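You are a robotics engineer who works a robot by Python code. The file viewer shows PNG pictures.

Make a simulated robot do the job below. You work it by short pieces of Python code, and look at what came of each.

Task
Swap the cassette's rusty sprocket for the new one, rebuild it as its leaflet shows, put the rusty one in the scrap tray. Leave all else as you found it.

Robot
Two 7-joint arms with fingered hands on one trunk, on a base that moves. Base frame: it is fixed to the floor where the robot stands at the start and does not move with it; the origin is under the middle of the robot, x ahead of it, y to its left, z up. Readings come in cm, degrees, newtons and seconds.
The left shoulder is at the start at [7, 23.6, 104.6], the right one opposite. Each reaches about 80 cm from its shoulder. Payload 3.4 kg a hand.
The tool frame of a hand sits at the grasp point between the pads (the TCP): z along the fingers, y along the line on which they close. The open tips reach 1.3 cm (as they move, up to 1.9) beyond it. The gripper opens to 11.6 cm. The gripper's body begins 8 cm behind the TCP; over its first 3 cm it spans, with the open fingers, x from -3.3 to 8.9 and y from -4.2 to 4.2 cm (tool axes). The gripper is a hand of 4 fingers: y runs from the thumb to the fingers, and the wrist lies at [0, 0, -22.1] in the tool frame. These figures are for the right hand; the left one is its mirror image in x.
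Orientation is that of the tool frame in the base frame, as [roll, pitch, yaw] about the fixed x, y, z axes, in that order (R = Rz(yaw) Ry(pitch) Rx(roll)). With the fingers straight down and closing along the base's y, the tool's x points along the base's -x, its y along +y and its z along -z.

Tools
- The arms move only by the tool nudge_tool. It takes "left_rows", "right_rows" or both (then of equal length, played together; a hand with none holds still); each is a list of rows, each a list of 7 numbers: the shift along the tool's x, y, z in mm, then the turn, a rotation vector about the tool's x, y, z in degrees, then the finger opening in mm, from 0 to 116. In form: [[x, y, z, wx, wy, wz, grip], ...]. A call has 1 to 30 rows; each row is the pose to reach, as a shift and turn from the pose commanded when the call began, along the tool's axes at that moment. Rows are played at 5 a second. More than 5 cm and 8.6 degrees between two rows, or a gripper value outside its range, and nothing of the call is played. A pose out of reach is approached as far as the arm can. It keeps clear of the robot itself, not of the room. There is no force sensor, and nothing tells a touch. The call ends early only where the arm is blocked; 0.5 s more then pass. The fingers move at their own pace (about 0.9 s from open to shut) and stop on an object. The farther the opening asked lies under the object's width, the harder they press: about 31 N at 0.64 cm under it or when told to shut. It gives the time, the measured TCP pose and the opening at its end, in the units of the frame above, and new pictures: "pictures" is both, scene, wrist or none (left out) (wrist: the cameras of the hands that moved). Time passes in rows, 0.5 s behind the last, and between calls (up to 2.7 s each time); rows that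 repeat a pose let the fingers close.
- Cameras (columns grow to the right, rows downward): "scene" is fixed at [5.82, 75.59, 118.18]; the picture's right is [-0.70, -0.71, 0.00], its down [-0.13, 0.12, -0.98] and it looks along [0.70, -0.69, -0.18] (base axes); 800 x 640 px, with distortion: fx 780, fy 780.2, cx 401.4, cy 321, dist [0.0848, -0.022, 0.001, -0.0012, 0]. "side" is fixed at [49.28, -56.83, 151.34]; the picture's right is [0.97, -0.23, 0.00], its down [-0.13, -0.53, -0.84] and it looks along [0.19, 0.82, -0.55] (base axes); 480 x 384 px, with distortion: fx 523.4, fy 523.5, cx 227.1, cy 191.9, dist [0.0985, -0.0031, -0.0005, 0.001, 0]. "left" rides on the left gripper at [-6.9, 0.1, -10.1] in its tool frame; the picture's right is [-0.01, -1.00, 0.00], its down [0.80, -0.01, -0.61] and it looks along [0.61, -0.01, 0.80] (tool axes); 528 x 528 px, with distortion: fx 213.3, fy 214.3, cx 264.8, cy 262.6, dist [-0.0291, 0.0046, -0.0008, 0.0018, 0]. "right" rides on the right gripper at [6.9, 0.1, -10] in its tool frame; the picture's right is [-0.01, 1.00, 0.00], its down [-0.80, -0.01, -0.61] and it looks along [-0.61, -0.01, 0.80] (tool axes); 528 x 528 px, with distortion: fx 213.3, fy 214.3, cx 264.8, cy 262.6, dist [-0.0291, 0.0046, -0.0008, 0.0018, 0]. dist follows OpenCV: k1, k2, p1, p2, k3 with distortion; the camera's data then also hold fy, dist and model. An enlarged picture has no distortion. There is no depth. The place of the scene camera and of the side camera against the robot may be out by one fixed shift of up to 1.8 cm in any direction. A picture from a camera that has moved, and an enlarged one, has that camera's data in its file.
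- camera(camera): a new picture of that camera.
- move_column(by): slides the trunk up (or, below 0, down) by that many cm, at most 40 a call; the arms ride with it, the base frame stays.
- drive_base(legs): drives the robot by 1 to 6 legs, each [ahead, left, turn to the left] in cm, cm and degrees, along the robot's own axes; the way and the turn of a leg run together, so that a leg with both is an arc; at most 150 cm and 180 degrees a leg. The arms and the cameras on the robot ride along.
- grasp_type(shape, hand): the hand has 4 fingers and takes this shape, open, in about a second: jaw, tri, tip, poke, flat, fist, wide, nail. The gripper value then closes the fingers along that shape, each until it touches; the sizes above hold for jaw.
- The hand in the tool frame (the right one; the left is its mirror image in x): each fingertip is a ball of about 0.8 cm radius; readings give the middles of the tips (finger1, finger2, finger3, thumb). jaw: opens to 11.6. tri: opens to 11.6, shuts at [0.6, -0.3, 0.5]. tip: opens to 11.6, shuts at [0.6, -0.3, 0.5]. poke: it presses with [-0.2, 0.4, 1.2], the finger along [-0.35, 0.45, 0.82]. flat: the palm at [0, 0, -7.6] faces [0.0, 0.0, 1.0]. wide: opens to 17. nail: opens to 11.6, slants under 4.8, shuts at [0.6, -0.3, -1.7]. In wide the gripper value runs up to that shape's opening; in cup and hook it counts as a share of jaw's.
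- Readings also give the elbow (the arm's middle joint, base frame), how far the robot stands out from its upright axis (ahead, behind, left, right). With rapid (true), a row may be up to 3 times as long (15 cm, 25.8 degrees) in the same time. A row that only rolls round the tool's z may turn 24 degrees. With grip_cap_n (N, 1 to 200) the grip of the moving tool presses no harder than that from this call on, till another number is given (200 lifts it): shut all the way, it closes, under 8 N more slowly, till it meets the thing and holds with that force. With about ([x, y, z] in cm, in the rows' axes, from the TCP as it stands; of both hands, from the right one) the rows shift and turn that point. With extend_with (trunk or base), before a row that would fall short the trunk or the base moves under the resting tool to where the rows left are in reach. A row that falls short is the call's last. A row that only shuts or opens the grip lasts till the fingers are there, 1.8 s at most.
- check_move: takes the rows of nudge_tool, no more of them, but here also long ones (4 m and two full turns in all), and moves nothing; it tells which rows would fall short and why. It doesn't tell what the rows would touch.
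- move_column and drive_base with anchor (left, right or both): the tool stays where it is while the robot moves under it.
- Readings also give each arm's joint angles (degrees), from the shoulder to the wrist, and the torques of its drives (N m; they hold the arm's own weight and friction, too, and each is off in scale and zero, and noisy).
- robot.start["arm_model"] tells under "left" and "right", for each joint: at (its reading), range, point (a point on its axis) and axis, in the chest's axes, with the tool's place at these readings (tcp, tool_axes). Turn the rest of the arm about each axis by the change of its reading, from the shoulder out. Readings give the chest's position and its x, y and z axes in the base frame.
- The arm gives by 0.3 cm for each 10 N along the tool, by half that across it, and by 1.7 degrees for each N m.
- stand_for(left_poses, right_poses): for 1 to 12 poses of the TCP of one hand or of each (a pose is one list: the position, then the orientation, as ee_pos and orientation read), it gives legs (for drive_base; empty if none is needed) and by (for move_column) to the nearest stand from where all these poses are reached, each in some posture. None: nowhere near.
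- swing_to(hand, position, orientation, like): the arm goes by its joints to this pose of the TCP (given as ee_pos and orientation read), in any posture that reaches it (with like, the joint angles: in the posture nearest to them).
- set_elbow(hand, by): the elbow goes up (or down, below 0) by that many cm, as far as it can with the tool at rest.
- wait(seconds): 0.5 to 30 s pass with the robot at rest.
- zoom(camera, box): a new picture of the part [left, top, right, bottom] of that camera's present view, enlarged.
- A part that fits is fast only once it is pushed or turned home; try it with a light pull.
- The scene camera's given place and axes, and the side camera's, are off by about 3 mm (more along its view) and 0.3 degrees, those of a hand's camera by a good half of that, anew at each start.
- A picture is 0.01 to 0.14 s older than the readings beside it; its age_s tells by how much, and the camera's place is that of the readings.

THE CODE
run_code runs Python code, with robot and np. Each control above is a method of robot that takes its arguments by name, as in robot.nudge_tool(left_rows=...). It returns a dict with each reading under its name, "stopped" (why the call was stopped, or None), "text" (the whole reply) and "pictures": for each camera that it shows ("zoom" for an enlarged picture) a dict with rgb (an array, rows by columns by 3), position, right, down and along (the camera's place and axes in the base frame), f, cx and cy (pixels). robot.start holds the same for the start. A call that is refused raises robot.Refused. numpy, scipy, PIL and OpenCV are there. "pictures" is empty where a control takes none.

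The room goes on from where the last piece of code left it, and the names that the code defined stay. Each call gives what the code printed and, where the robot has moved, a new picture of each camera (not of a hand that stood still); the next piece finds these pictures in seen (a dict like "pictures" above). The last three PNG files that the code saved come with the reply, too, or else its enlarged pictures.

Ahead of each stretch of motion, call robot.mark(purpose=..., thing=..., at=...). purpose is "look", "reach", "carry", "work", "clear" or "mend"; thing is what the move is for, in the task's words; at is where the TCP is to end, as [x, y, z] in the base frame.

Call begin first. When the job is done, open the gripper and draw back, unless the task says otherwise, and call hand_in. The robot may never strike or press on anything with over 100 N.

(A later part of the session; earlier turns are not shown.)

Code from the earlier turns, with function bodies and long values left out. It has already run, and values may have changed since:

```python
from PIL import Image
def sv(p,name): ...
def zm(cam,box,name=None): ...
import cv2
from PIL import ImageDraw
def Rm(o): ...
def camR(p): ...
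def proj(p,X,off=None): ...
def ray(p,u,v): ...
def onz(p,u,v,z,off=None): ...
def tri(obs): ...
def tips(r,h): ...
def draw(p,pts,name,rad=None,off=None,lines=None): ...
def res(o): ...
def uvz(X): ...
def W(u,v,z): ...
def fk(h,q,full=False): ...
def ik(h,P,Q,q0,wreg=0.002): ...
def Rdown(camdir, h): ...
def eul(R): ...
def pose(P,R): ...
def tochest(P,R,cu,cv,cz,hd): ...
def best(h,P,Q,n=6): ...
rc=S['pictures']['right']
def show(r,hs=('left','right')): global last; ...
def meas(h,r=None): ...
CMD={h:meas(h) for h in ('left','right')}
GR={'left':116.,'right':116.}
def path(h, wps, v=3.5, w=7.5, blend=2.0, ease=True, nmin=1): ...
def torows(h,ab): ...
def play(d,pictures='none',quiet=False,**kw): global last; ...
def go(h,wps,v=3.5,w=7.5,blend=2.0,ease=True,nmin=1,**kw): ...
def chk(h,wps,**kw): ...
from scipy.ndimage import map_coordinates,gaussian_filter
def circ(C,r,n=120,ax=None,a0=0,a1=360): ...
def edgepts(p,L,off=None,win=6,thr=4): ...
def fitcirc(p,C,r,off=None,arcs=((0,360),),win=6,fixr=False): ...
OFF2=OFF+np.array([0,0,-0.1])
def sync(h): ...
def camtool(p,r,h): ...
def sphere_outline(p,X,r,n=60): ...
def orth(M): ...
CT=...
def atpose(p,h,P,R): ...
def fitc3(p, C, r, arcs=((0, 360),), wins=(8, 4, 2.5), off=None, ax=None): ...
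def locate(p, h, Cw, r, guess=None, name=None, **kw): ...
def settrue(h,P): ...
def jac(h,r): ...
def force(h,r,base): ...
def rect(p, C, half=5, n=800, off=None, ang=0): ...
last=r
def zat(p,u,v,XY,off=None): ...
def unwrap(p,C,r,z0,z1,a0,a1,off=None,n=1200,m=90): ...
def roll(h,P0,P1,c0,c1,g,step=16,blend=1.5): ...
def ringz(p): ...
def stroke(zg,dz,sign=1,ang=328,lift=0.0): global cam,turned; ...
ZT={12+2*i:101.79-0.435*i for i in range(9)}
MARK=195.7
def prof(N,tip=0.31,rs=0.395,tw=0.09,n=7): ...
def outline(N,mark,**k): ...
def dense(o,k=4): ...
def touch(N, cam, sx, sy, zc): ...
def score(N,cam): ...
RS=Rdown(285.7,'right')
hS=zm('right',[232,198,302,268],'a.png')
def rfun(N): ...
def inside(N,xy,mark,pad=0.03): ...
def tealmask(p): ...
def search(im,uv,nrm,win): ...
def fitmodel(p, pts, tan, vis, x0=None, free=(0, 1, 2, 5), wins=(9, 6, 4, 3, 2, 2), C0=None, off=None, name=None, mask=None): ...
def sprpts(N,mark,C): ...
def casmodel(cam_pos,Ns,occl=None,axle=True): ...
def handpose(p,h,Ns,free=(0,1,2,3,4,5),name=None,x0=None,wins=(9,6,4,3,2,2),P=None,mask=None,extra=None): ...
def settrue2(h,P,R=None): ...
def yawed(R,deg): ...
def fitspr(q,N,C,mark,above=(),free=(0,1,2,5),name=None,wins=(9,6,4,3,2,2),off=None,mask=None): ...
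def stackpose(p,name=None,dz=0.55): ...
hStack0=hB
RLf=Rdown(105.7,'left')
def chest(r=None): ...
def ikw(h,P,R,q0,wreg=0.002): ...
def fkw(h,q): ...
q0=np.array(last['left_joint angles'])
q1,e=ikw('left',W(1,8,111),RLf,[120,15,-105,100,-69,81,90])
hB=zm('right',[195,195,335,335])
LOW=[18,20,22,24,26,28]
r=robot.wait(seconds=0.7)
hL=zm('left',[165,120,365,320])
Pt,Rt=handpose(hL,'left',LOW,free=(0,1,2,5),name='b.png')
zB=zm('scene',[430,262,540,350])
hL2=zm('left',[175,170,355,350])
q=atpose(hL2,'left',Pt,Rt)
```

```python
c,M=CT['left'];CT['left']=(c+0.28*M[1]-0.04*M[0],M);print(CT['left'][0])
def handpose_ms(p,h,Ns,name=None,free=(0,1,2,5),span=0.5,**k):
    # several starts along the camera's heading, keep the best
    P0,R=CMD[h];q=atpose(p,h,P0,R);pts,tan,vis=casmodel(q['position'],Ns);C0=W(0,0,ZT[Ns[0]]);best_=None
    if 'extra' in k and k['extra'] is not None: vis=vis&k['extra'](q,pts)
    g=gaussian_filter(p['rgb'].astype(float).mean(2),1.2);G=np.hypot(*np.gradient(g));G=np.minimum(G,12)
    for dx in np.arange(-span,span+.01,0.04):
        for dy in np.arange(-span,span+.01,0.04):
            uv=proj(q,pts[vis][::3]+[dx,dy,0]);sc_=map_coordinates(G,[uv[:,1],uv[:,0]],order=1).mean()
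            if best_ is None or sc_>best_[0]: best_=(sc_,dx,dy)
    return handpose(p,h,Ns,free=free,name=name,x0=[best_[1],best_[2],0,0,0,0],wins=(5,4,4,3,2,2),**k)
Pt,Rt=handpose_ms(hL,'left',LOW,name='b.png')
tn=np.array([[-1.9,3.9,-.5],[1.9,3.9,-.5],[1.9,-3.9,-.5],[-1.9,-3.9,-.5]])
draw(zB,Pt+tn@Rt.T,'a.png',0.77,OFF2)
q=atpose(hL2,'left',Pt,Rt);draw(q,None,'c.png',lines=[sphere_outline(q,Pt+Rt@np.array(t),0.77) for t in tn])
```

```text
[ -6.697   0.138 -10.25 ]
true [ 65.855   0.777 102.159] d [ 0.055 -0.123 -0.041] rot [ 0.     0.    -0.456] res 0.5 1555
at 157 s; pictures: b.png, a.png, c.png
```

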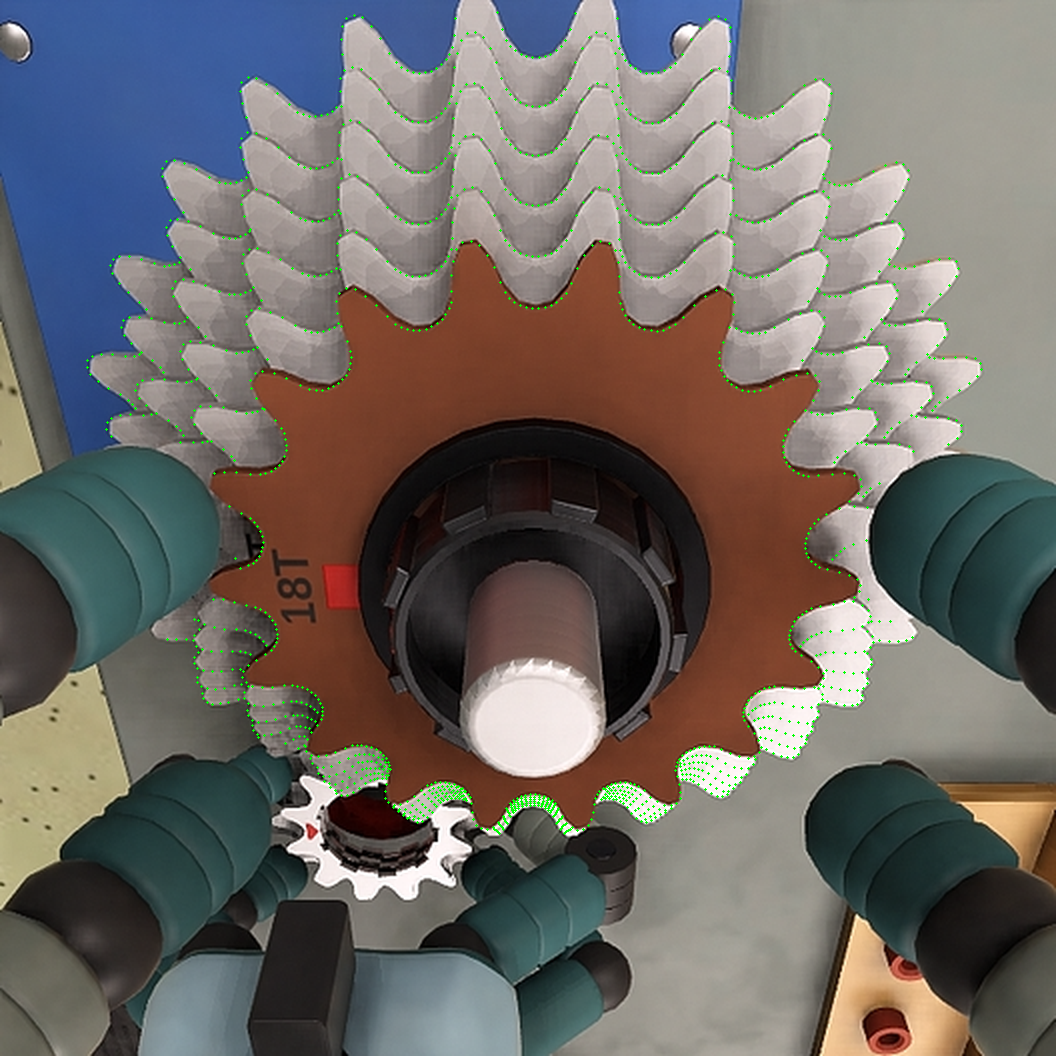

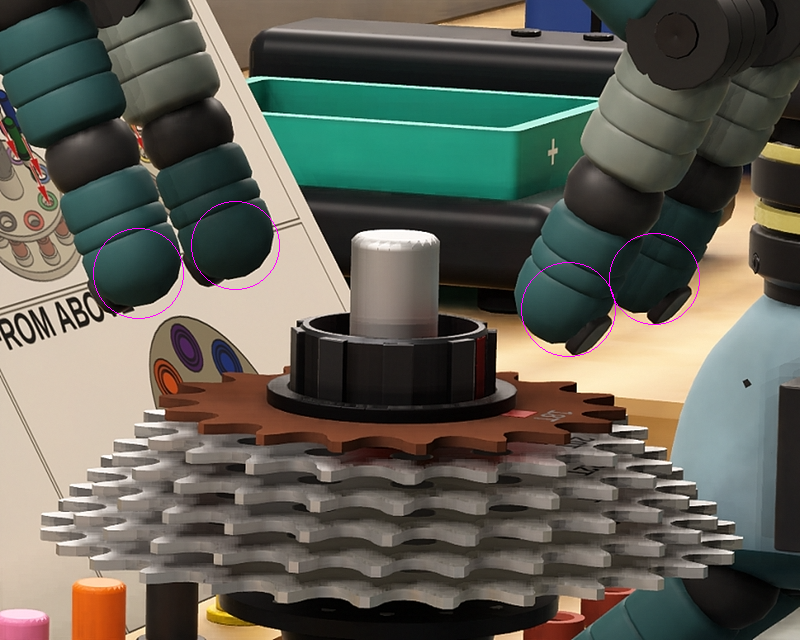

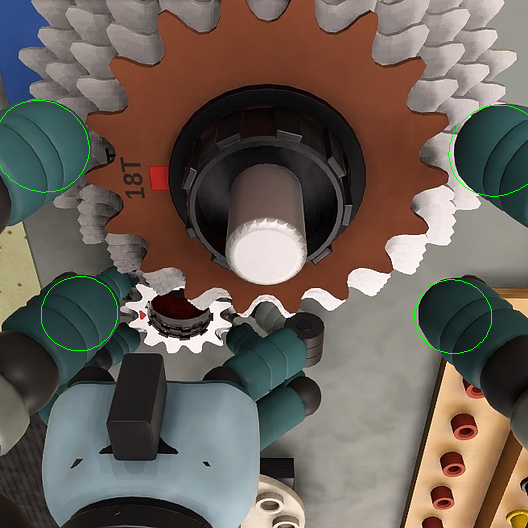

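```python
c,M=CT['left'];CT['left']=(c+0.24*M[2],M);print(CT['left'][0])
Pt,Rt=handpose_ms(hL,'left',LOW);settrue2('left',Pt,Rt)
r=go('left',[(W(0,0,101.8),RLf,58)],ease=False,nmin=2,quiet=True)
r=robot.wait(seconds=0.6);show(r,('left',));TBL=np.array(r['left_joint torques'])
zt=np.mean([t[2] for t in r['left_fingertips']]);print(zt)
r=go('left',[(W(0,0,100.48+0.62+zt-0.3),RLf,58)],v=0.5,blend=1.5);print(force('left',r,TBL))
hL=zm('left',[165,135,365,335]);Pt,Rt=handpose_ms(hL,'left',LOW,span=0.35)
z1=zm('scene',[492,302,530,332],'b.png');z2=zm('scene',[438,302,476,332],'c.png')
```

```text
[ -6.551   0.136 -10.059]
true [ 65.815   0.917 102.35 ] d [0.015 0.017 0.15 ] rot [ 0.     0.    -0.455] res 0.5 1554
t 158.6 stopped None base [28.65, -3.47, 15.4] chest [29.04, -3.55, 123.41]
left [65.97, 0.81, 101.94] [  0.14  -0.13 101.94] [-180.0, 0.2, -73.5] w 5.79 q [106.3, 6.8, -103.3, 99.5, -75.6, 76.8, 90.3]
   tips [[-1.87, 3.56, -0.75], [1.93, 3.59, -0.76], [1.87, -3.57, -0.73], [-1.92, -3.6, -0.77]] tq [11.06, 1.75, 5.33, -1.82, -0.01, 0.07, 0.0] elbow [54.65, 28.58, 130.52]
-0.7525000000000001
t 160.2 stopped None base [28.65, -3.47, 15.4] chest [28.98, -3.6, 123.29]
left [65.81, 0.78, 100.23] [ -0.02  -0.12 100.23] [-180.0, 0.2, -73.5] w 5.78 q [104.8, 6.2, -104.7, 99.4, -77.2, 75.2, 90.8]
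   tips [[-1.84, 3.65, -0.65], [1.82, 3.72, -0.66], [1.87, -3.63, -0.64], [-1.92, -3.6, -0.77]] tq [9.5, 1.25, 3.88, -1.41, -0.01, 0.03, -0.01] elbow [54.99, 28.35, 129.72]
   err [ 0.01 -0.12  0.18] [0.2 0.1 0.8]
[-0.02 -0.23 -5.04  0.01 -0.01 -0.01]
true [ 65.718   0.791 100.296] d [-0.082 -0.109  0.249] rot [ 0.     0.    -0.057] res 0.51 1039
at 161 s; pictures: scene, left, side, b.png, c.png
```

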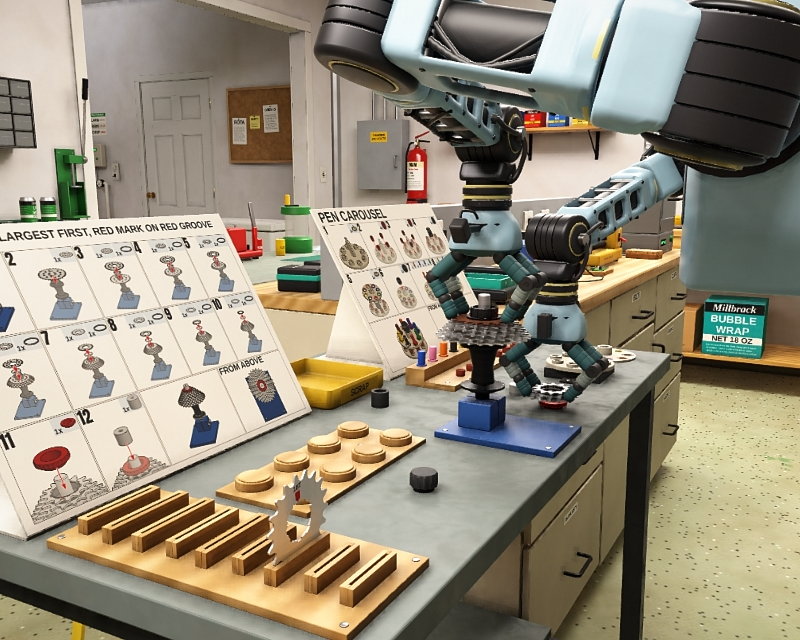

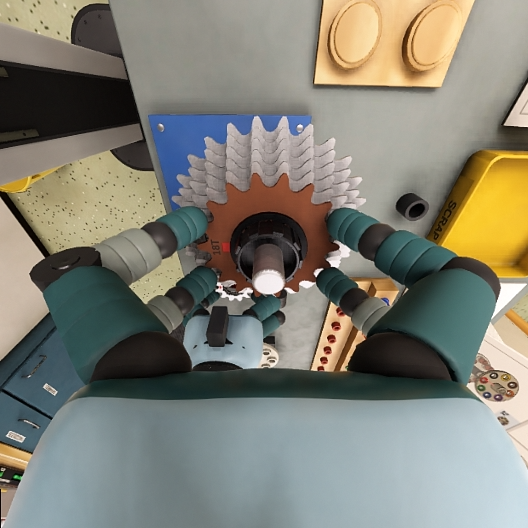

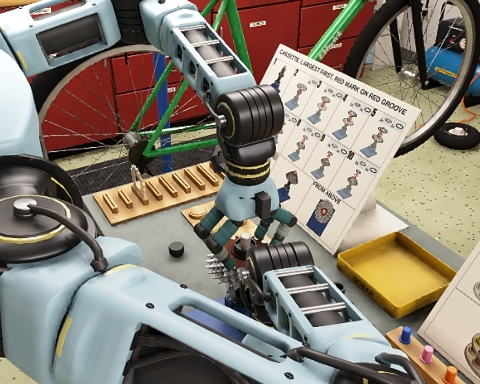

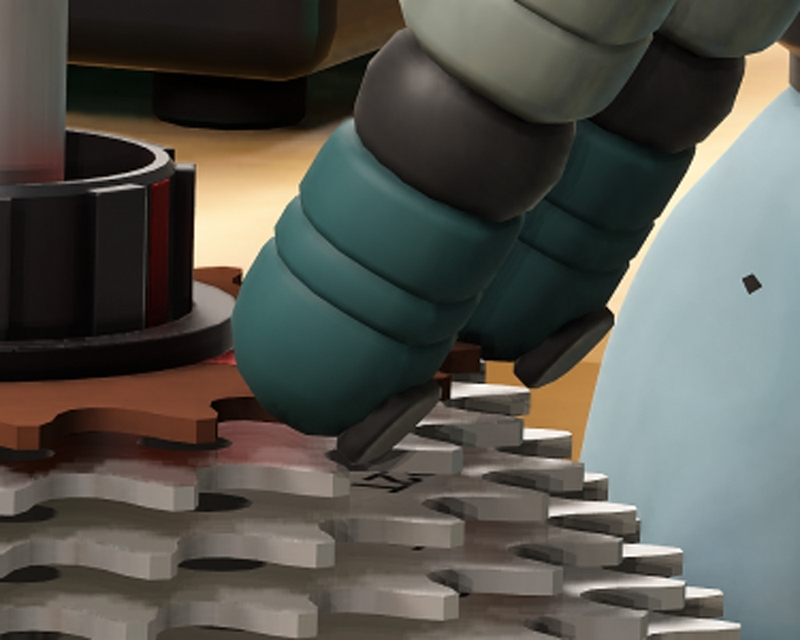

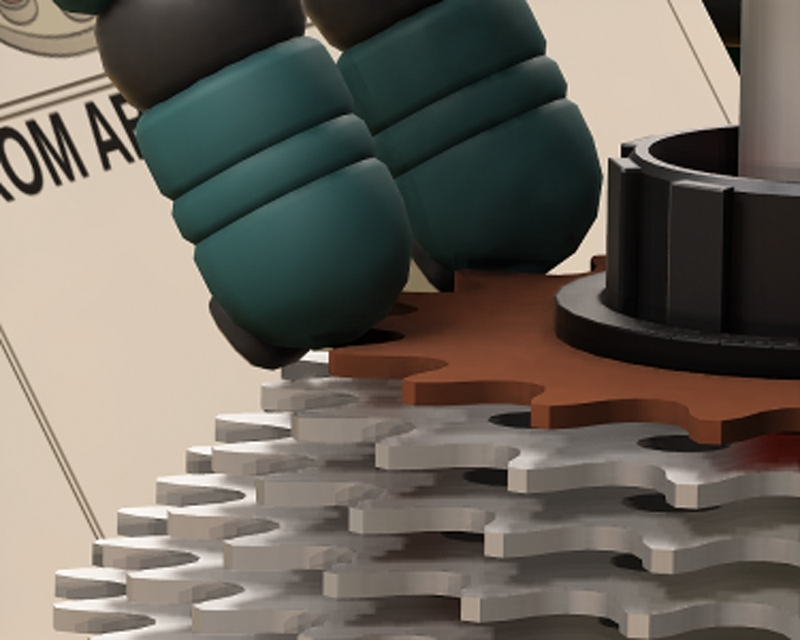

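```python
Pc_=CMD['left'][0];settrue('left',Pc_+[-0.07,-0.09,0])
r=go('left',[(W(0,0,Pc_[2]-0.12),RLf,58)],ease=False,quiet=True)
r=go('left',[(None,None,0)],ease=False,nmin=3,grip_cap_n=10);print(force('left',r,TBL))
robot.mark(purpose='carry',thing='rusty sprocket with its spacer',at=list(W(6.4,19.8,87.3)))
r=go('left',[(W(0,0,100.8),RLf,0)],v=0.22,blend=1);print(force('left',r,TBL))
zB=zm('scene',[435,275,535,355],'a.png');hL=zm('left',[175,150,355,330],'c.png')
```

```text
t 165.3 stopped None base [28.65, -3.47, 15.4] chest [29.03, -3.59, 123.28]
left [65.85, 0.82, 100.06] [  0.03  -0.09 100.06] [179.9, 0.2, -73.5] w 5.35 q [104.6, 6.4, -105.0, 99.5, -77.4, 75.0, 90.7]
   tips [[-1.84, 3.2, -1.01], [1.91, 3.45, -0.93], [1.88, -3.28, -1.04], [-1.94, -3.17, -1.0]] tq [10.92, 1.57, 5.17, -1.75, -0.07, 0.07, -0.02] elbow [54.88, 28.65, 129.38]
   err [ 0.05 -0.08  0.13] [0.2 0.2 0.8]
[ 0.13 -0.06 -0.66  0.02 -0.02 -0.02]
t 166.8 stopped None base [28.65, -3.47, 15.4] chest [29.08, -3.58, 123.56]
left [65.92, 0.89, 101.0] [  0.11  -0.04 101.  ] [-180.0, 0.2, -73.5] w 5.37 q [105.4, 6.7, -104.1, 99.7, -76.6, 75.8, 90.6]
   tips [[-1.84, 3.2, -1.01], [1.91, 3.45, -0.93], [1.88, -3.28, -1.04], [-1.94, -3.17, -1.0]] tq [11.61, 2.24, 5.66, -1.52, 0.02, 0.14, 0.02] elbow [54.98, 28.62, 130.22]
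   err [ 0.12 -0.01  0.2 ] [0.2 0.1 0.8]
[-0.4   0.46  1.62 -0.03 -0.03  0.02]
at 167 s; pictures: scene, right, left, side, a.png, c.png
```

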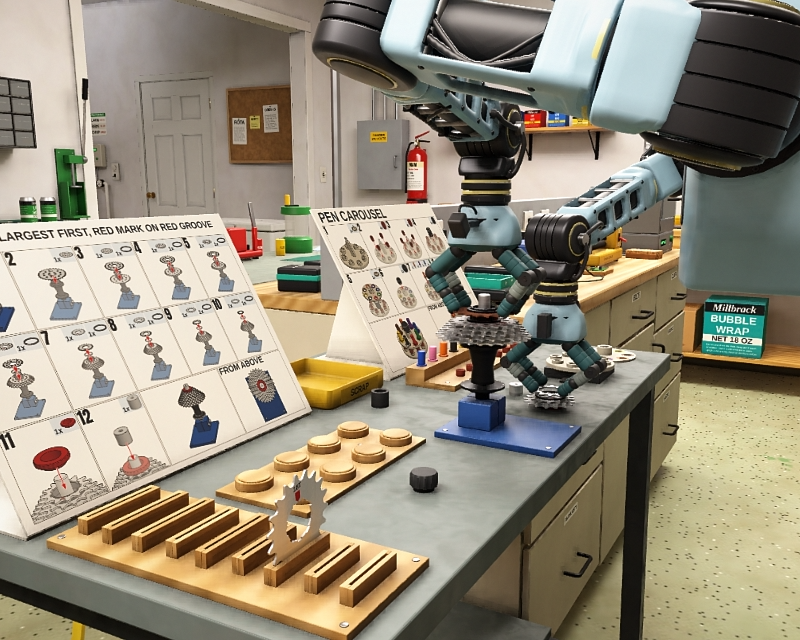

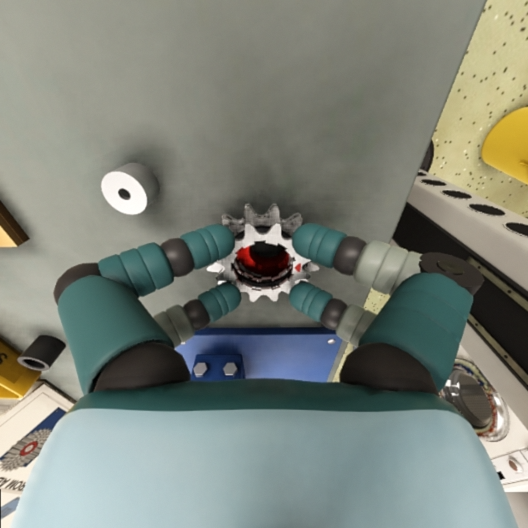

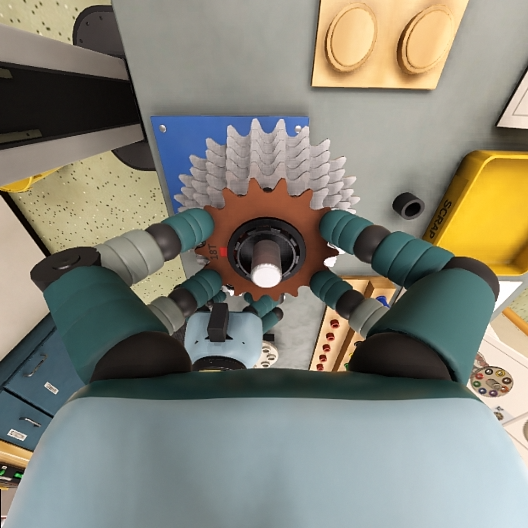

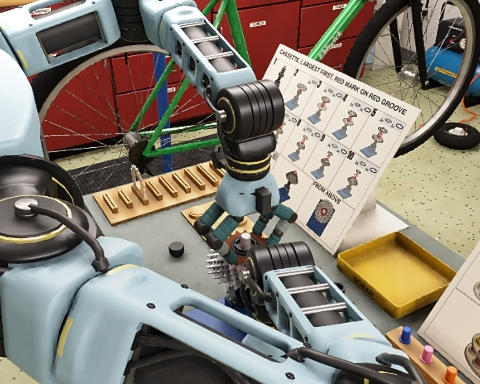

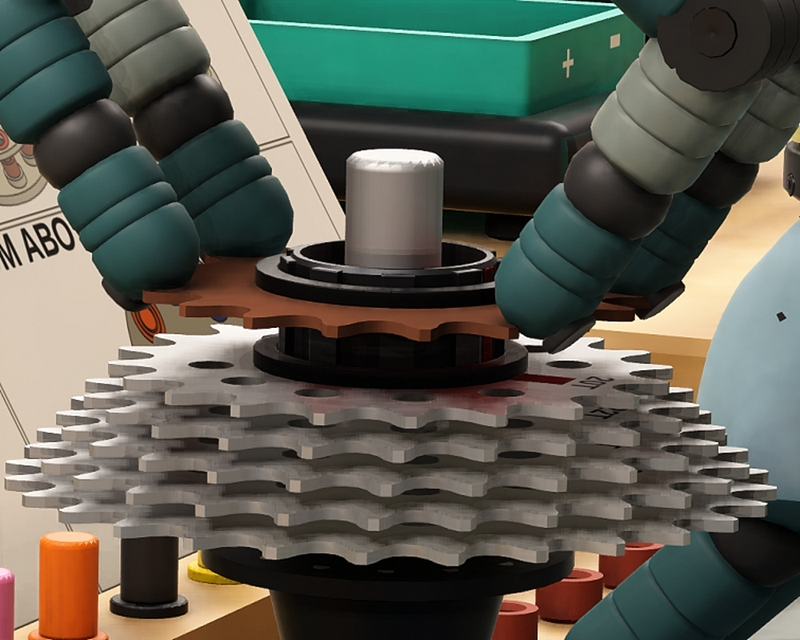

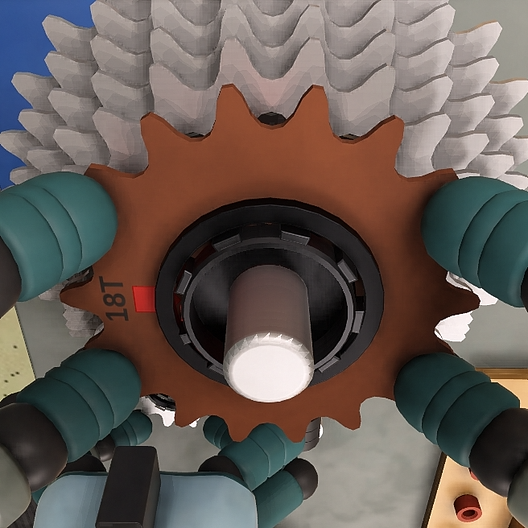

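```python
show(last,('right',))
hB=zm('right',[195,195,335,335],'c.png');zB=zm('scene',[515,375,585,431],'a.png')
Image.fromarray(np.hstack([hStack0['rgb'],hB['rgb']])).save('b.png')
```

```text
t 166.8 stopped None base [28.65, -3.47, 15.4] chest [29.08, -3.58, 123.56]
right [65.71, -14.25, 87.38] [ -4.14 -14.57  87.38] [180.0, 0.5, -73.8] w 2.56 q [81.8, 62.2, -111.1, 130.9, -112.3, 71.5, 72.1]
   tips [[1.91, 1.96, -1.75], [-1.85, 2.08, -1.61], [-1.91, -2.01, -1.68], [1.93, -2.06, -1.73]] tq [7.81, 0.74, 7.36, 0.65, 0.05, 0.15, -0.08] elbow [62.01, -42.75, 120.22]
at 167 s; pictures: c.png, a.png, b.png
```

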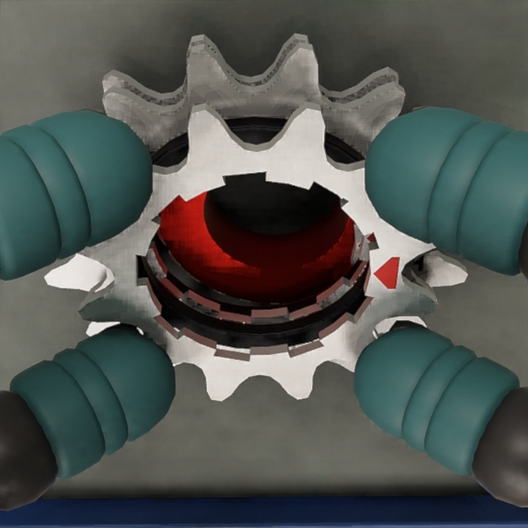

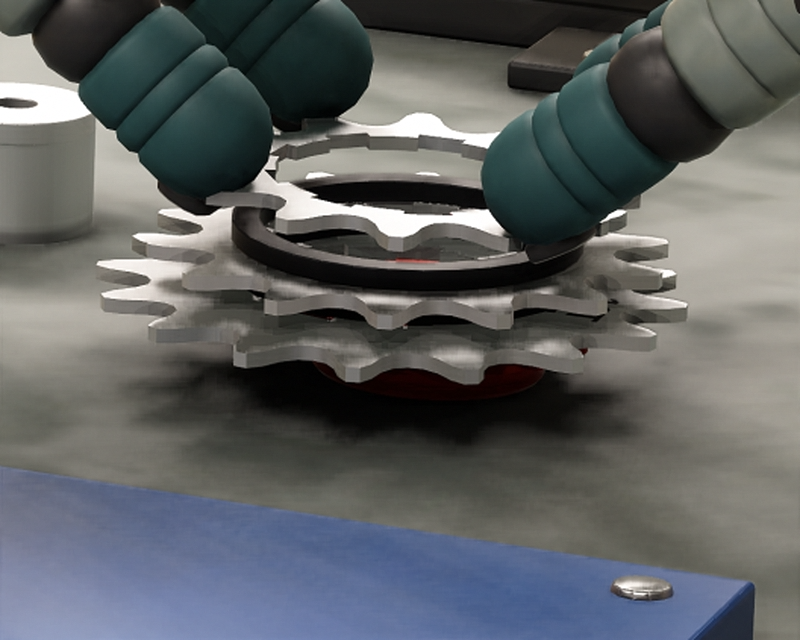

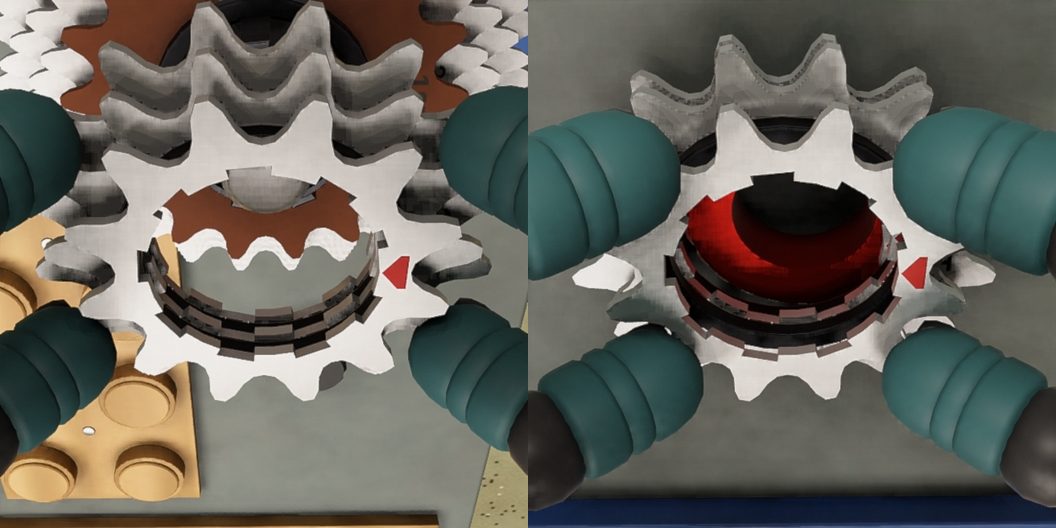

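```python
def inhand(p,h,N,zt,mark,name=None,above=(),span=0.3,free=(0,1,2,5),xy=(0,0)):
    P,R=CMD[h];q=atpose(p,h,P,R);C=P+R@np.array([xy[0],xy[1],zt]);m,t=sprpts(N,mark,C)
    g=gaussian_filter(p['rgb'].astype(float).mean(2),1.2);G=np.minimum(np.hypot(*np.gradient(g)),12)*~tealmask(p);b_=None
    for dx in np.arange(-span,span+.01,0.04):
        for dy in np.arange(-span,span+.01,0.04):
            uv=proj(q,m+[dx,dy,0]);s_=map_coordinates(G,[uv[:,1],uv[:,0]],order=1).mean()
            if b_ is None or s_>b_[0]: b_=(s_,dx,dy)
    C2,mk,tl,res,n=fitspr(q,N,C+[b_[1],b_[2],0],mark,above,free=free,name=name,wins=(6,5,4,3,2,2))
    print(N,'in hand',R.T@(C2-P),'world',C2,'mark',round(mk,2),'tilt',tl,res,n);return R.T@(C2-P),mk,C2
inhand(hB,'right',12,-1.0,MARK,'a.png')
inhand(hL,'left',18,-0.3,MARK,'b.png')
sc=seen['scene'];sd=seen['side']
print('carousel post top',uvz(tri([(sc,580,338,OFF2),(rc,188,257)])[0]))
hR=robot.camera(camera='right')['pictures']['right'];q=atpose(hR,'right',*CMD['right'])
hLw=robot.camera(camera='left')['pictures']['left']
```

```text
12 in hand [-0.261 -0.1   -1.06 ] world [ 65.386 -13.901  88.51 ] mark 195.92 tilt [0. 0.] 0.53 112
18 in hand [-0.022 -0.013 -0.565] world [ 65.806   0.925 101.365] mark 195.8 tilt [0. 0.] 0.45 183
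carousel post top [ -3.22 -32.72  92.1 ]
at 167 s; pictures: a.png, b.png
```

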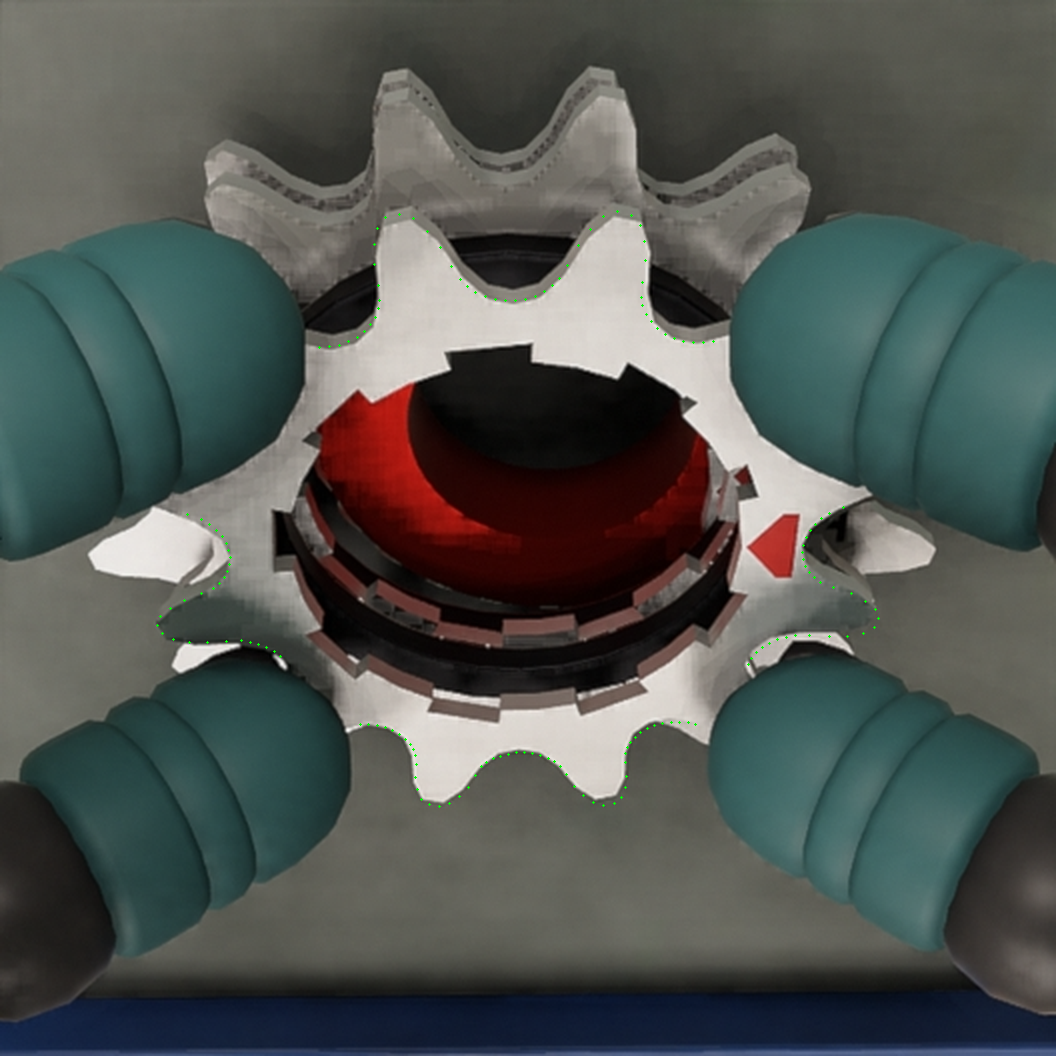

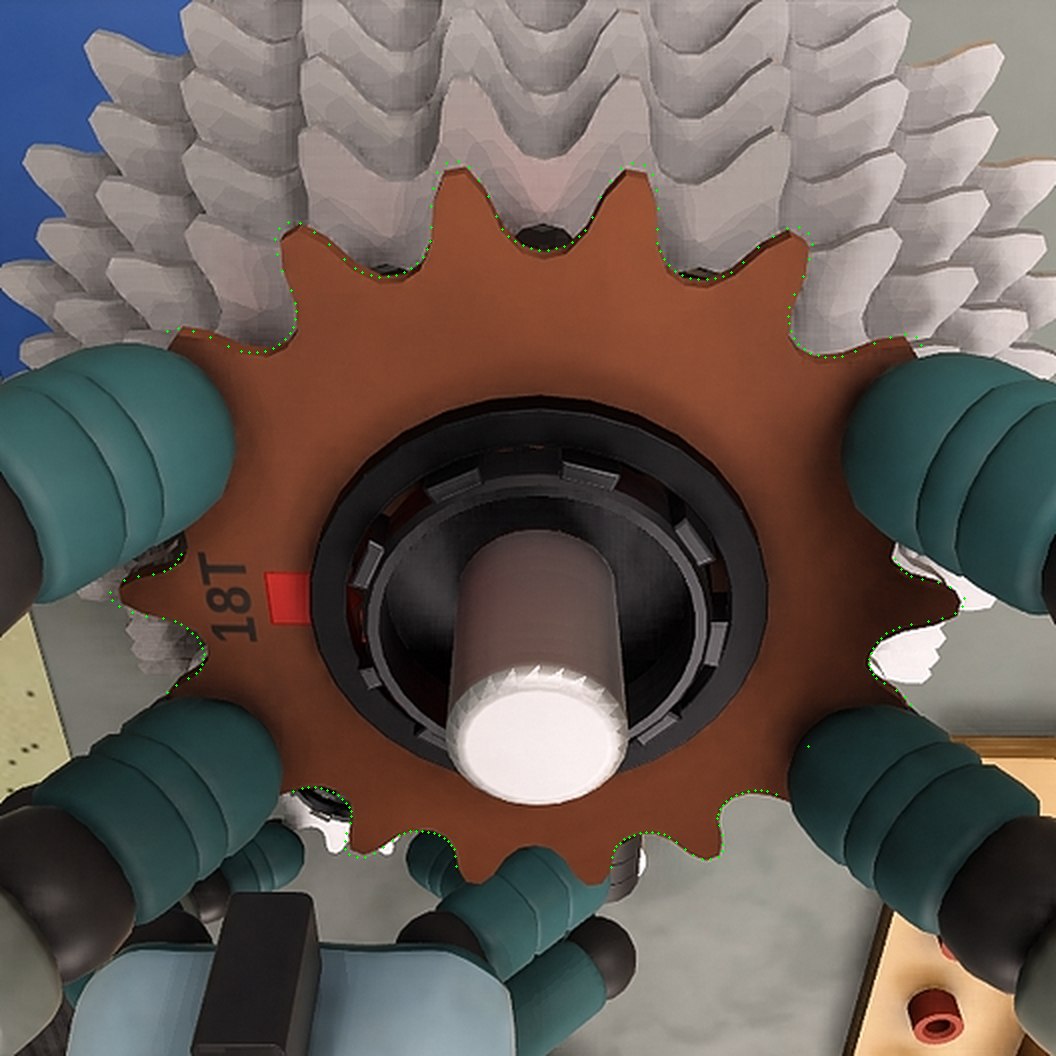

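```python
RUST0=W(6.4,19.8,0);S12=W(4.5,-24.5,0)
robot.mark(purpose='carry',thing='rusty sprocket with its spacer (left), 12T sprocket (right)',at=list(RUST0+[0,0,87.45]))
aL=path('left',[(W(0,0,102.0),RLf,0,0.25),(W(0,0,104.9),RLf,0,0.5),(W(3.5,11,105),RLf,0),(RUST0+[0,0,99],RLf,0),(RUST0+[0,0,90],RLf,0),(RUST0+[0,0,87.5],RLf,0,0.35)],v=2.8,blend=2)
Pr=CMD['right'][0]
aR=path('right',[(Pr+[0,0,2.2],RS,0,0.6),(W(-1,-24,89.3),RS,0),(S12+[0,0,88],RS,0),(S12+[0,0,85.35],RS,0,0.45)],v=1.5,blend=2)
print(len(aL),len(aR))
r=play({'left':aL,'right':aR})
hL=zm('left',[150,130,380,360],'b.png');hB=zm('right',[175,175,355,355],'c.png');zB=zm('scene',[280,405,420,517],'a.png')
```

```text
20 19
t 171.1 stopped None base [28.65, -3.47, 15.4] chest [29.01, -3.59, 123.27]
left [66.53, 21.62, 87.57] [ 6.24 19.77 87.57] [179.8, 0.0, -73.6] w 5.33 q [93.8, 38.0, -118.7, 105.8, -94.6, 63.8, 69.2]
   tips [[-1.84, 3.2, -1.01], [1.82, 3.29, -1.1], [1.88, -3.28, -1.04], [-1.94, -3.17, -1.0]] tq [11.08, 0.75, 4.93, -0.24, -0.08, 0.0, 0.01] elbow [47.38, 41.46, 123.38]
right [77.03, -21.54, 85.36] [  4.82 -24.62  85.36] [179.9, 0.4, -73.8] w 2.54 q [82.1, 66.2, -109.4, 108.1, -101.9, 65.8, 44.0]
   tips [[1.91, 1.96, -1.75], [-1.85, 2.08, -1.61], [-1.91, -2.01, -1.68], [1.92, -2.16, -1.79]] tq [8.22, 0.6, 7.7, -0.17, 0.13, 0.15, -0.14] elbow [60.62, -44.13, 120.45]
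   err [-0.15 -0.07  0.07] [-0.1  0.2  0.7]
   err [ 0.35 -0.03  0.01] [0.4 0.2 0.5]
at 171 s; pictures: scene, right, left, side, b.png, c.png, a.png
```

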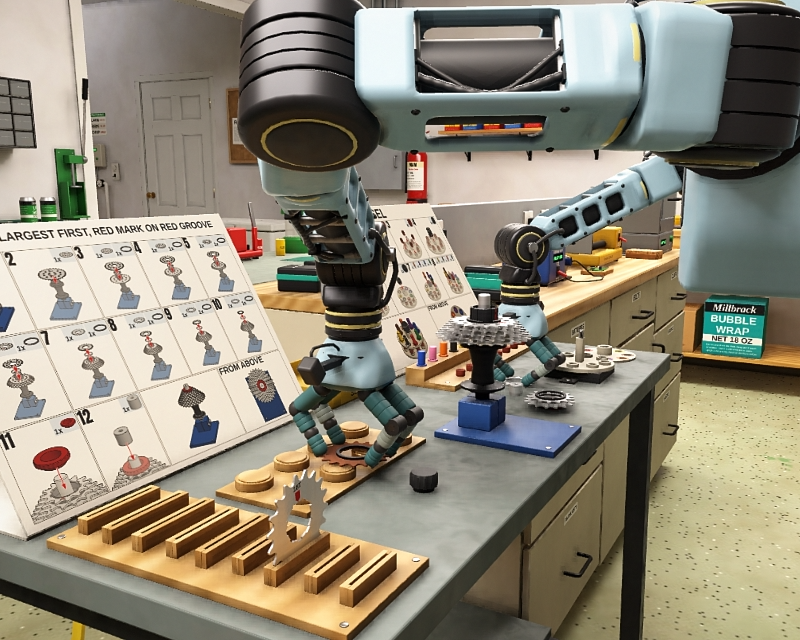

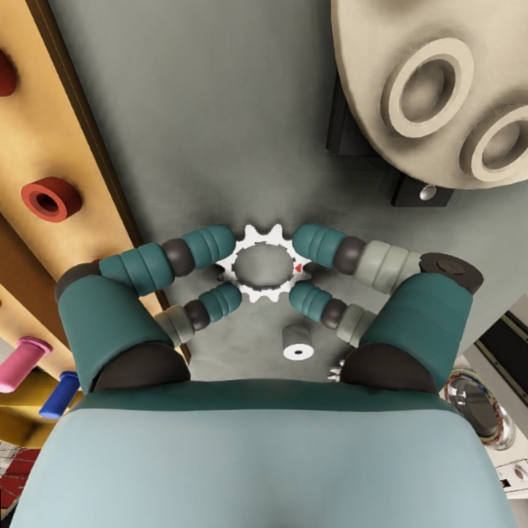

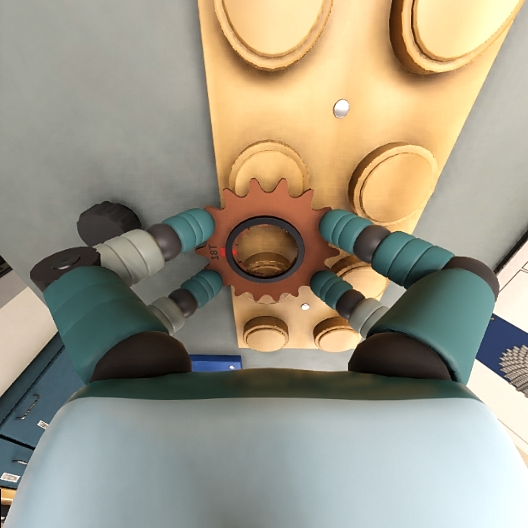

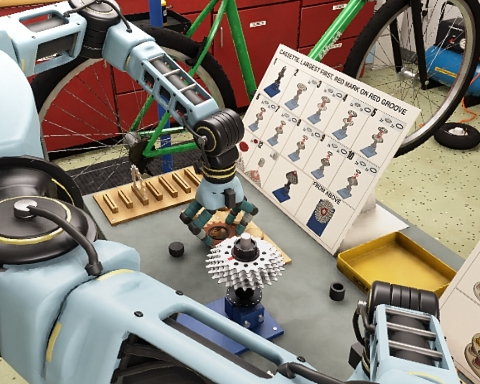

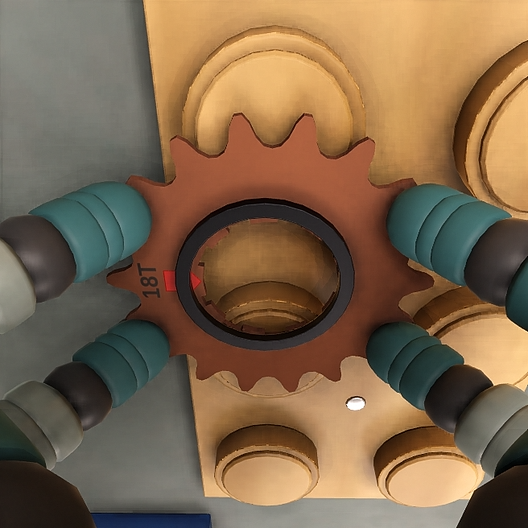

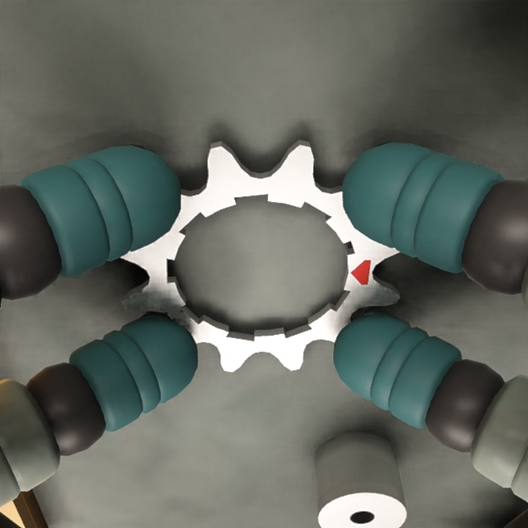

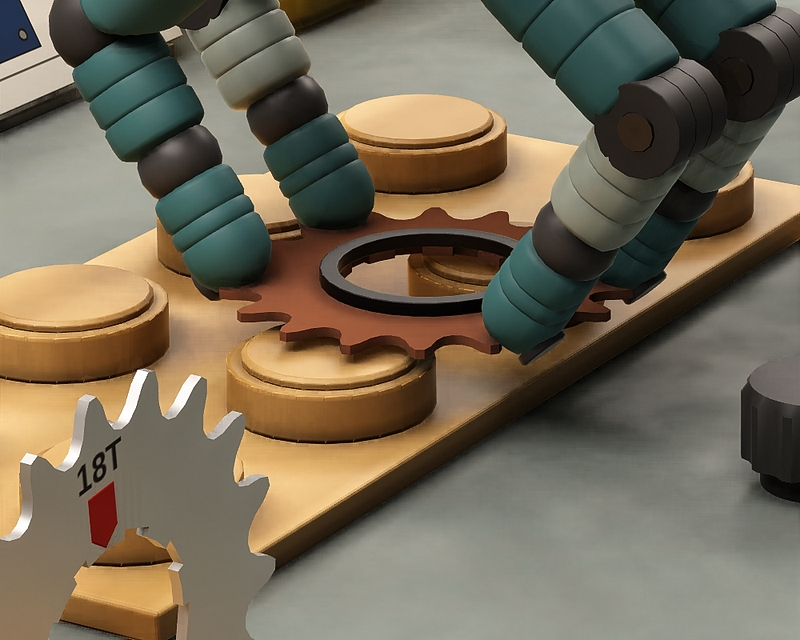

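```python
bl=np.array(last['left_joint torques']);br=np.array(last['right_joint torques'])
Pl=CMD['left'][0];Pr=CMD['right'][0]
r=play({'left':[(Pl+[0,0,-0.14],RLf,0),(Pl+[0,0,-0.25],RLf,0)],'right':[(Pr+[0,0,-0.06],RS,0),(Pr+[0,0,-0.1],RS,0)]},quiet=True)
print(force('left',r,bl),force('right',r,br))
zB=zm('scene',[305,425,395,497],'a.png')
robot.mark(purpose='clear',thing='rusty sprocket (left), 12T sprocket (right)',at=list(Pl+[0,0,6]))
Pl=CMD['left'][0];Pr=CMD['right'][0]
r=play({'left':[(Pl+[0,0,0.15],RLf,58),(Pl+[0,0,0.5],RLf,62)],'right':[(Pr,RS,34),(Pr+[0,0,0.1],RS,40)]})
hL=zm('left',[150,130,380,360],'b.png');hB=zm('right',[175,175,355,355],'c.png')
```

```text
[ 0.42  0.66 -1.63 -0.03  0.06  0.  ] [ 0.22 -0.77 -1.32  0.04  0.03 -0.01]
t 172.7 stopped None base [28.65, -3.47, 15.4] chest [28.98, -3.62, 123.22]
left [66.46, 21.66, 87.99] [ 6.18 19.83 87.99] [179.9, 0.0, -73.6] w 6.21 q [94.1, 38.3, -118.5, 105.9, -94.3, 64.1, 68.9]
   tips [[-1.9, 3.89, -0.41], [1.91, 3.98, -0.42], [1.84, -3.96, -0.42], [-1.89, -3.78, -0.53]] tq [10.34, -0.16, 4.38, -0.74, 0.06, 0.11, -0.06] elbow [47.39, 41.44, 123.67]
right [76.94, -21.55, 85.33] [  4.74 -24.61  85.33] [180.0, 0.4, -73.8] w 4.07 q [82.2, 66.3, -109.4, 108.2, -102.0, 65.9, 44.1]
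   tips [[1.89, 2.69, -1.61], [-1.83, 2.69, -1.43], [-1.89, -2.65, -1.55], [1.86, -2.76, -1.55]] tq [8.28, 0.35, 7.21, -0.8, 0.15, 0.13, -0.17] elbow [60.43, -43.88, 120.49]
   err [-0.22 -0.03  0.24] [-0.   0.1  0.7]
   err [ 0.26 -0.04 -0.02] [0.4 0.1 0.5]
at 173 s; pictures: scene, right, left, side, a.png, b.png, c.png
```

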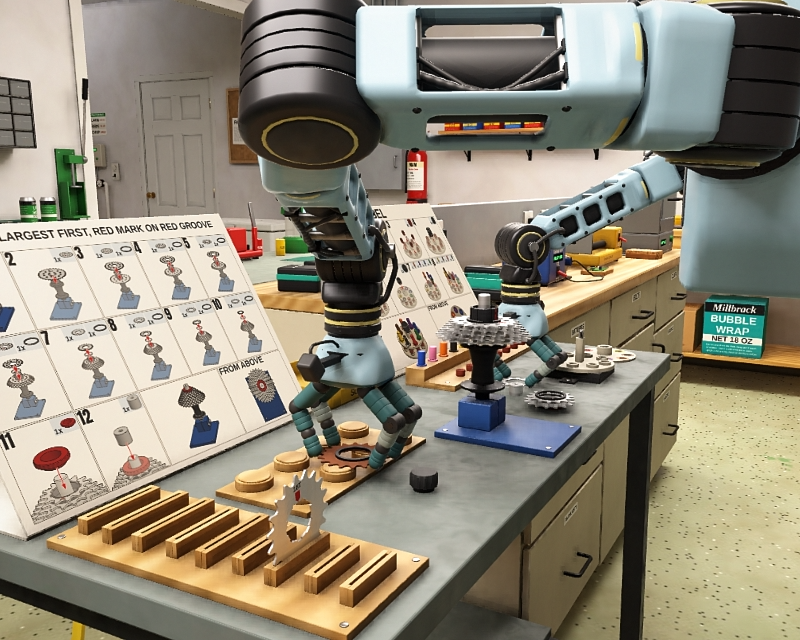

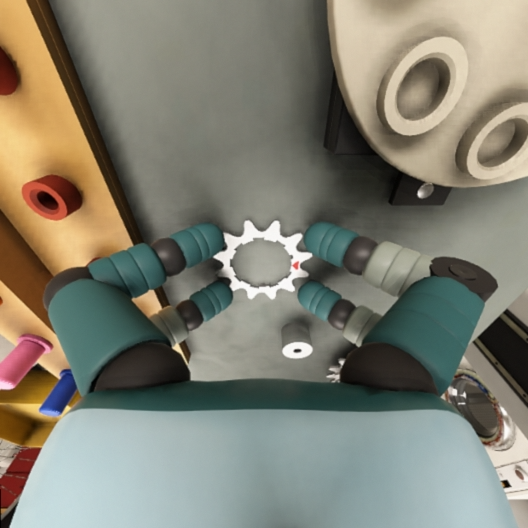

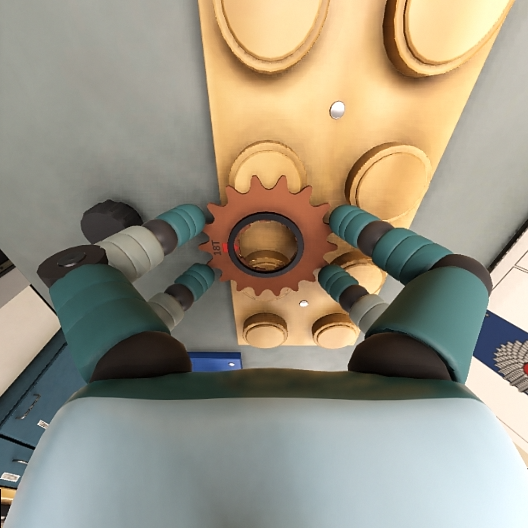

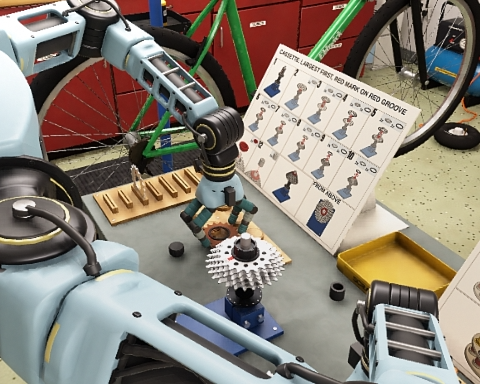

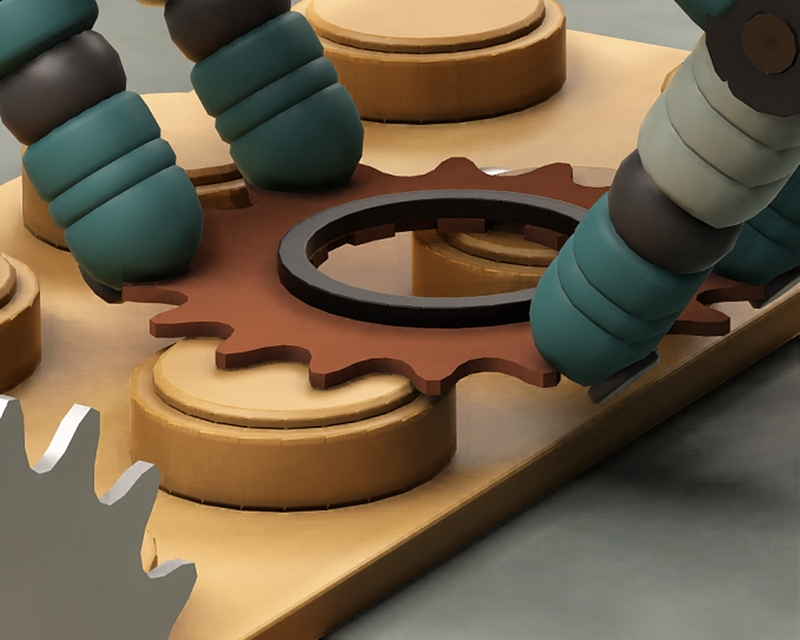

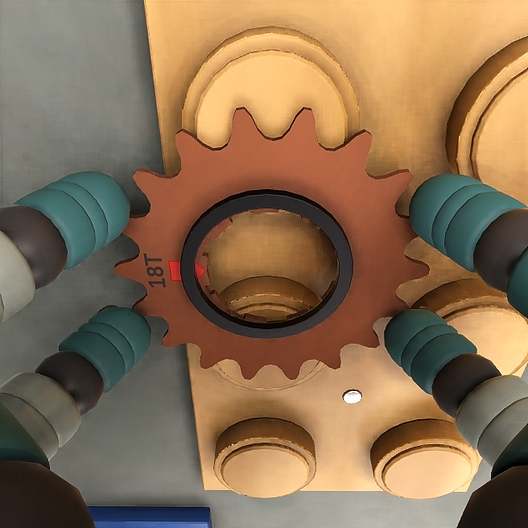

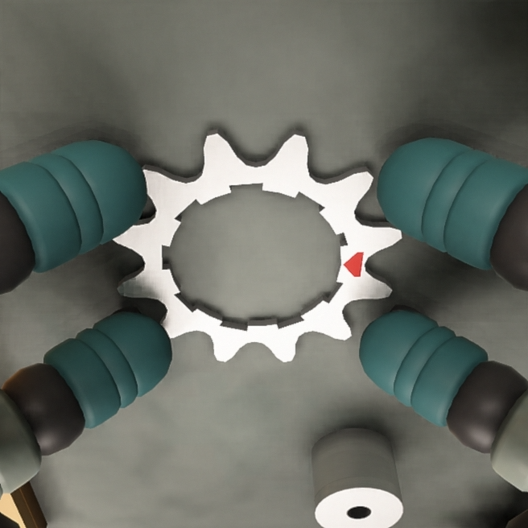

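```python
def sprpts(N,mark,C,campos=None):
    o=outline(N,mark);m=(o[1:]+o[:-1])/2;t=o[1:]-o[:-1];t/=np.linalg.norm(t,axis=1)[:,None];return m+C,t
I12=inhand(hB,'right',12,-0.9,MARK);P12=(CMD['right'][0].copy(),I12)
I18=inhand(hL,'left',18,0.0,MARK);P18=(CMD['left'][0].copy(),I18)
hRust=hL;h12=hB
q=atpose(hS,'right',np.array([65.845,1.0,103.92]),yawed(RS,-0.44))
def polar(p,C,r0,r1,a0,off=None,n=1440,m=300):
    aa,rr=np.meshgrid(np.radians(a0+np.linspace(0,360,n,endpoint=False)),np.linspace(r1,r0,m))
    X=np.stack([C[0]+rr*np.cos(aa),C[1]+rr*np.sin(aa),np.full_like(aa,C[2])],-1).reshape(-1,3)
    uv=proj(p,X,off).reshape(m,n,2).astype(np.float32);return cv2.remap(p['rgb'],uv[...,0],uv[...,1],cv2.INTER_CUBIC)
a=polar(q,W(0,0,101.79),1.3,2.2,MARK-180);q2=atpose(hB,'right',*CMD['right']);b=polar(q2,I12[2],1.3,2.2,I12[1]-180)
im=Image.fromarray(np.vstack([a,b]));d=ImageDraw.Draw(im)
for k in range(0,1440,40): d.line([(k,0),(k,8)],fill=(0,255,0));d.text((k,10),str(k//4-180),fill=(0,160,0))
for rr in (1.5,1.6,1.7,1.8):
    for o in (0,300): y=o+(2.2-rr)/0.9*299;d.line([(0,y),(15,y)],fill=(0,255,0));d.text((16,y-5),str(rr),fill=(0,255,0))
im.save('a.png')
```

```text
12 in hand [-0.173 -0.194 -0.901] world [ 76.823 -21.288  86.251] mark 194.52 tilt [0. 0.] 0.48 216
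18 in hand [ 0.077 -0.096  0.009] world [66.789 21.642 87.741] mark 196.12 tilt [0. 0.] 0.27 351
at 173 s; pictures: a.png
```

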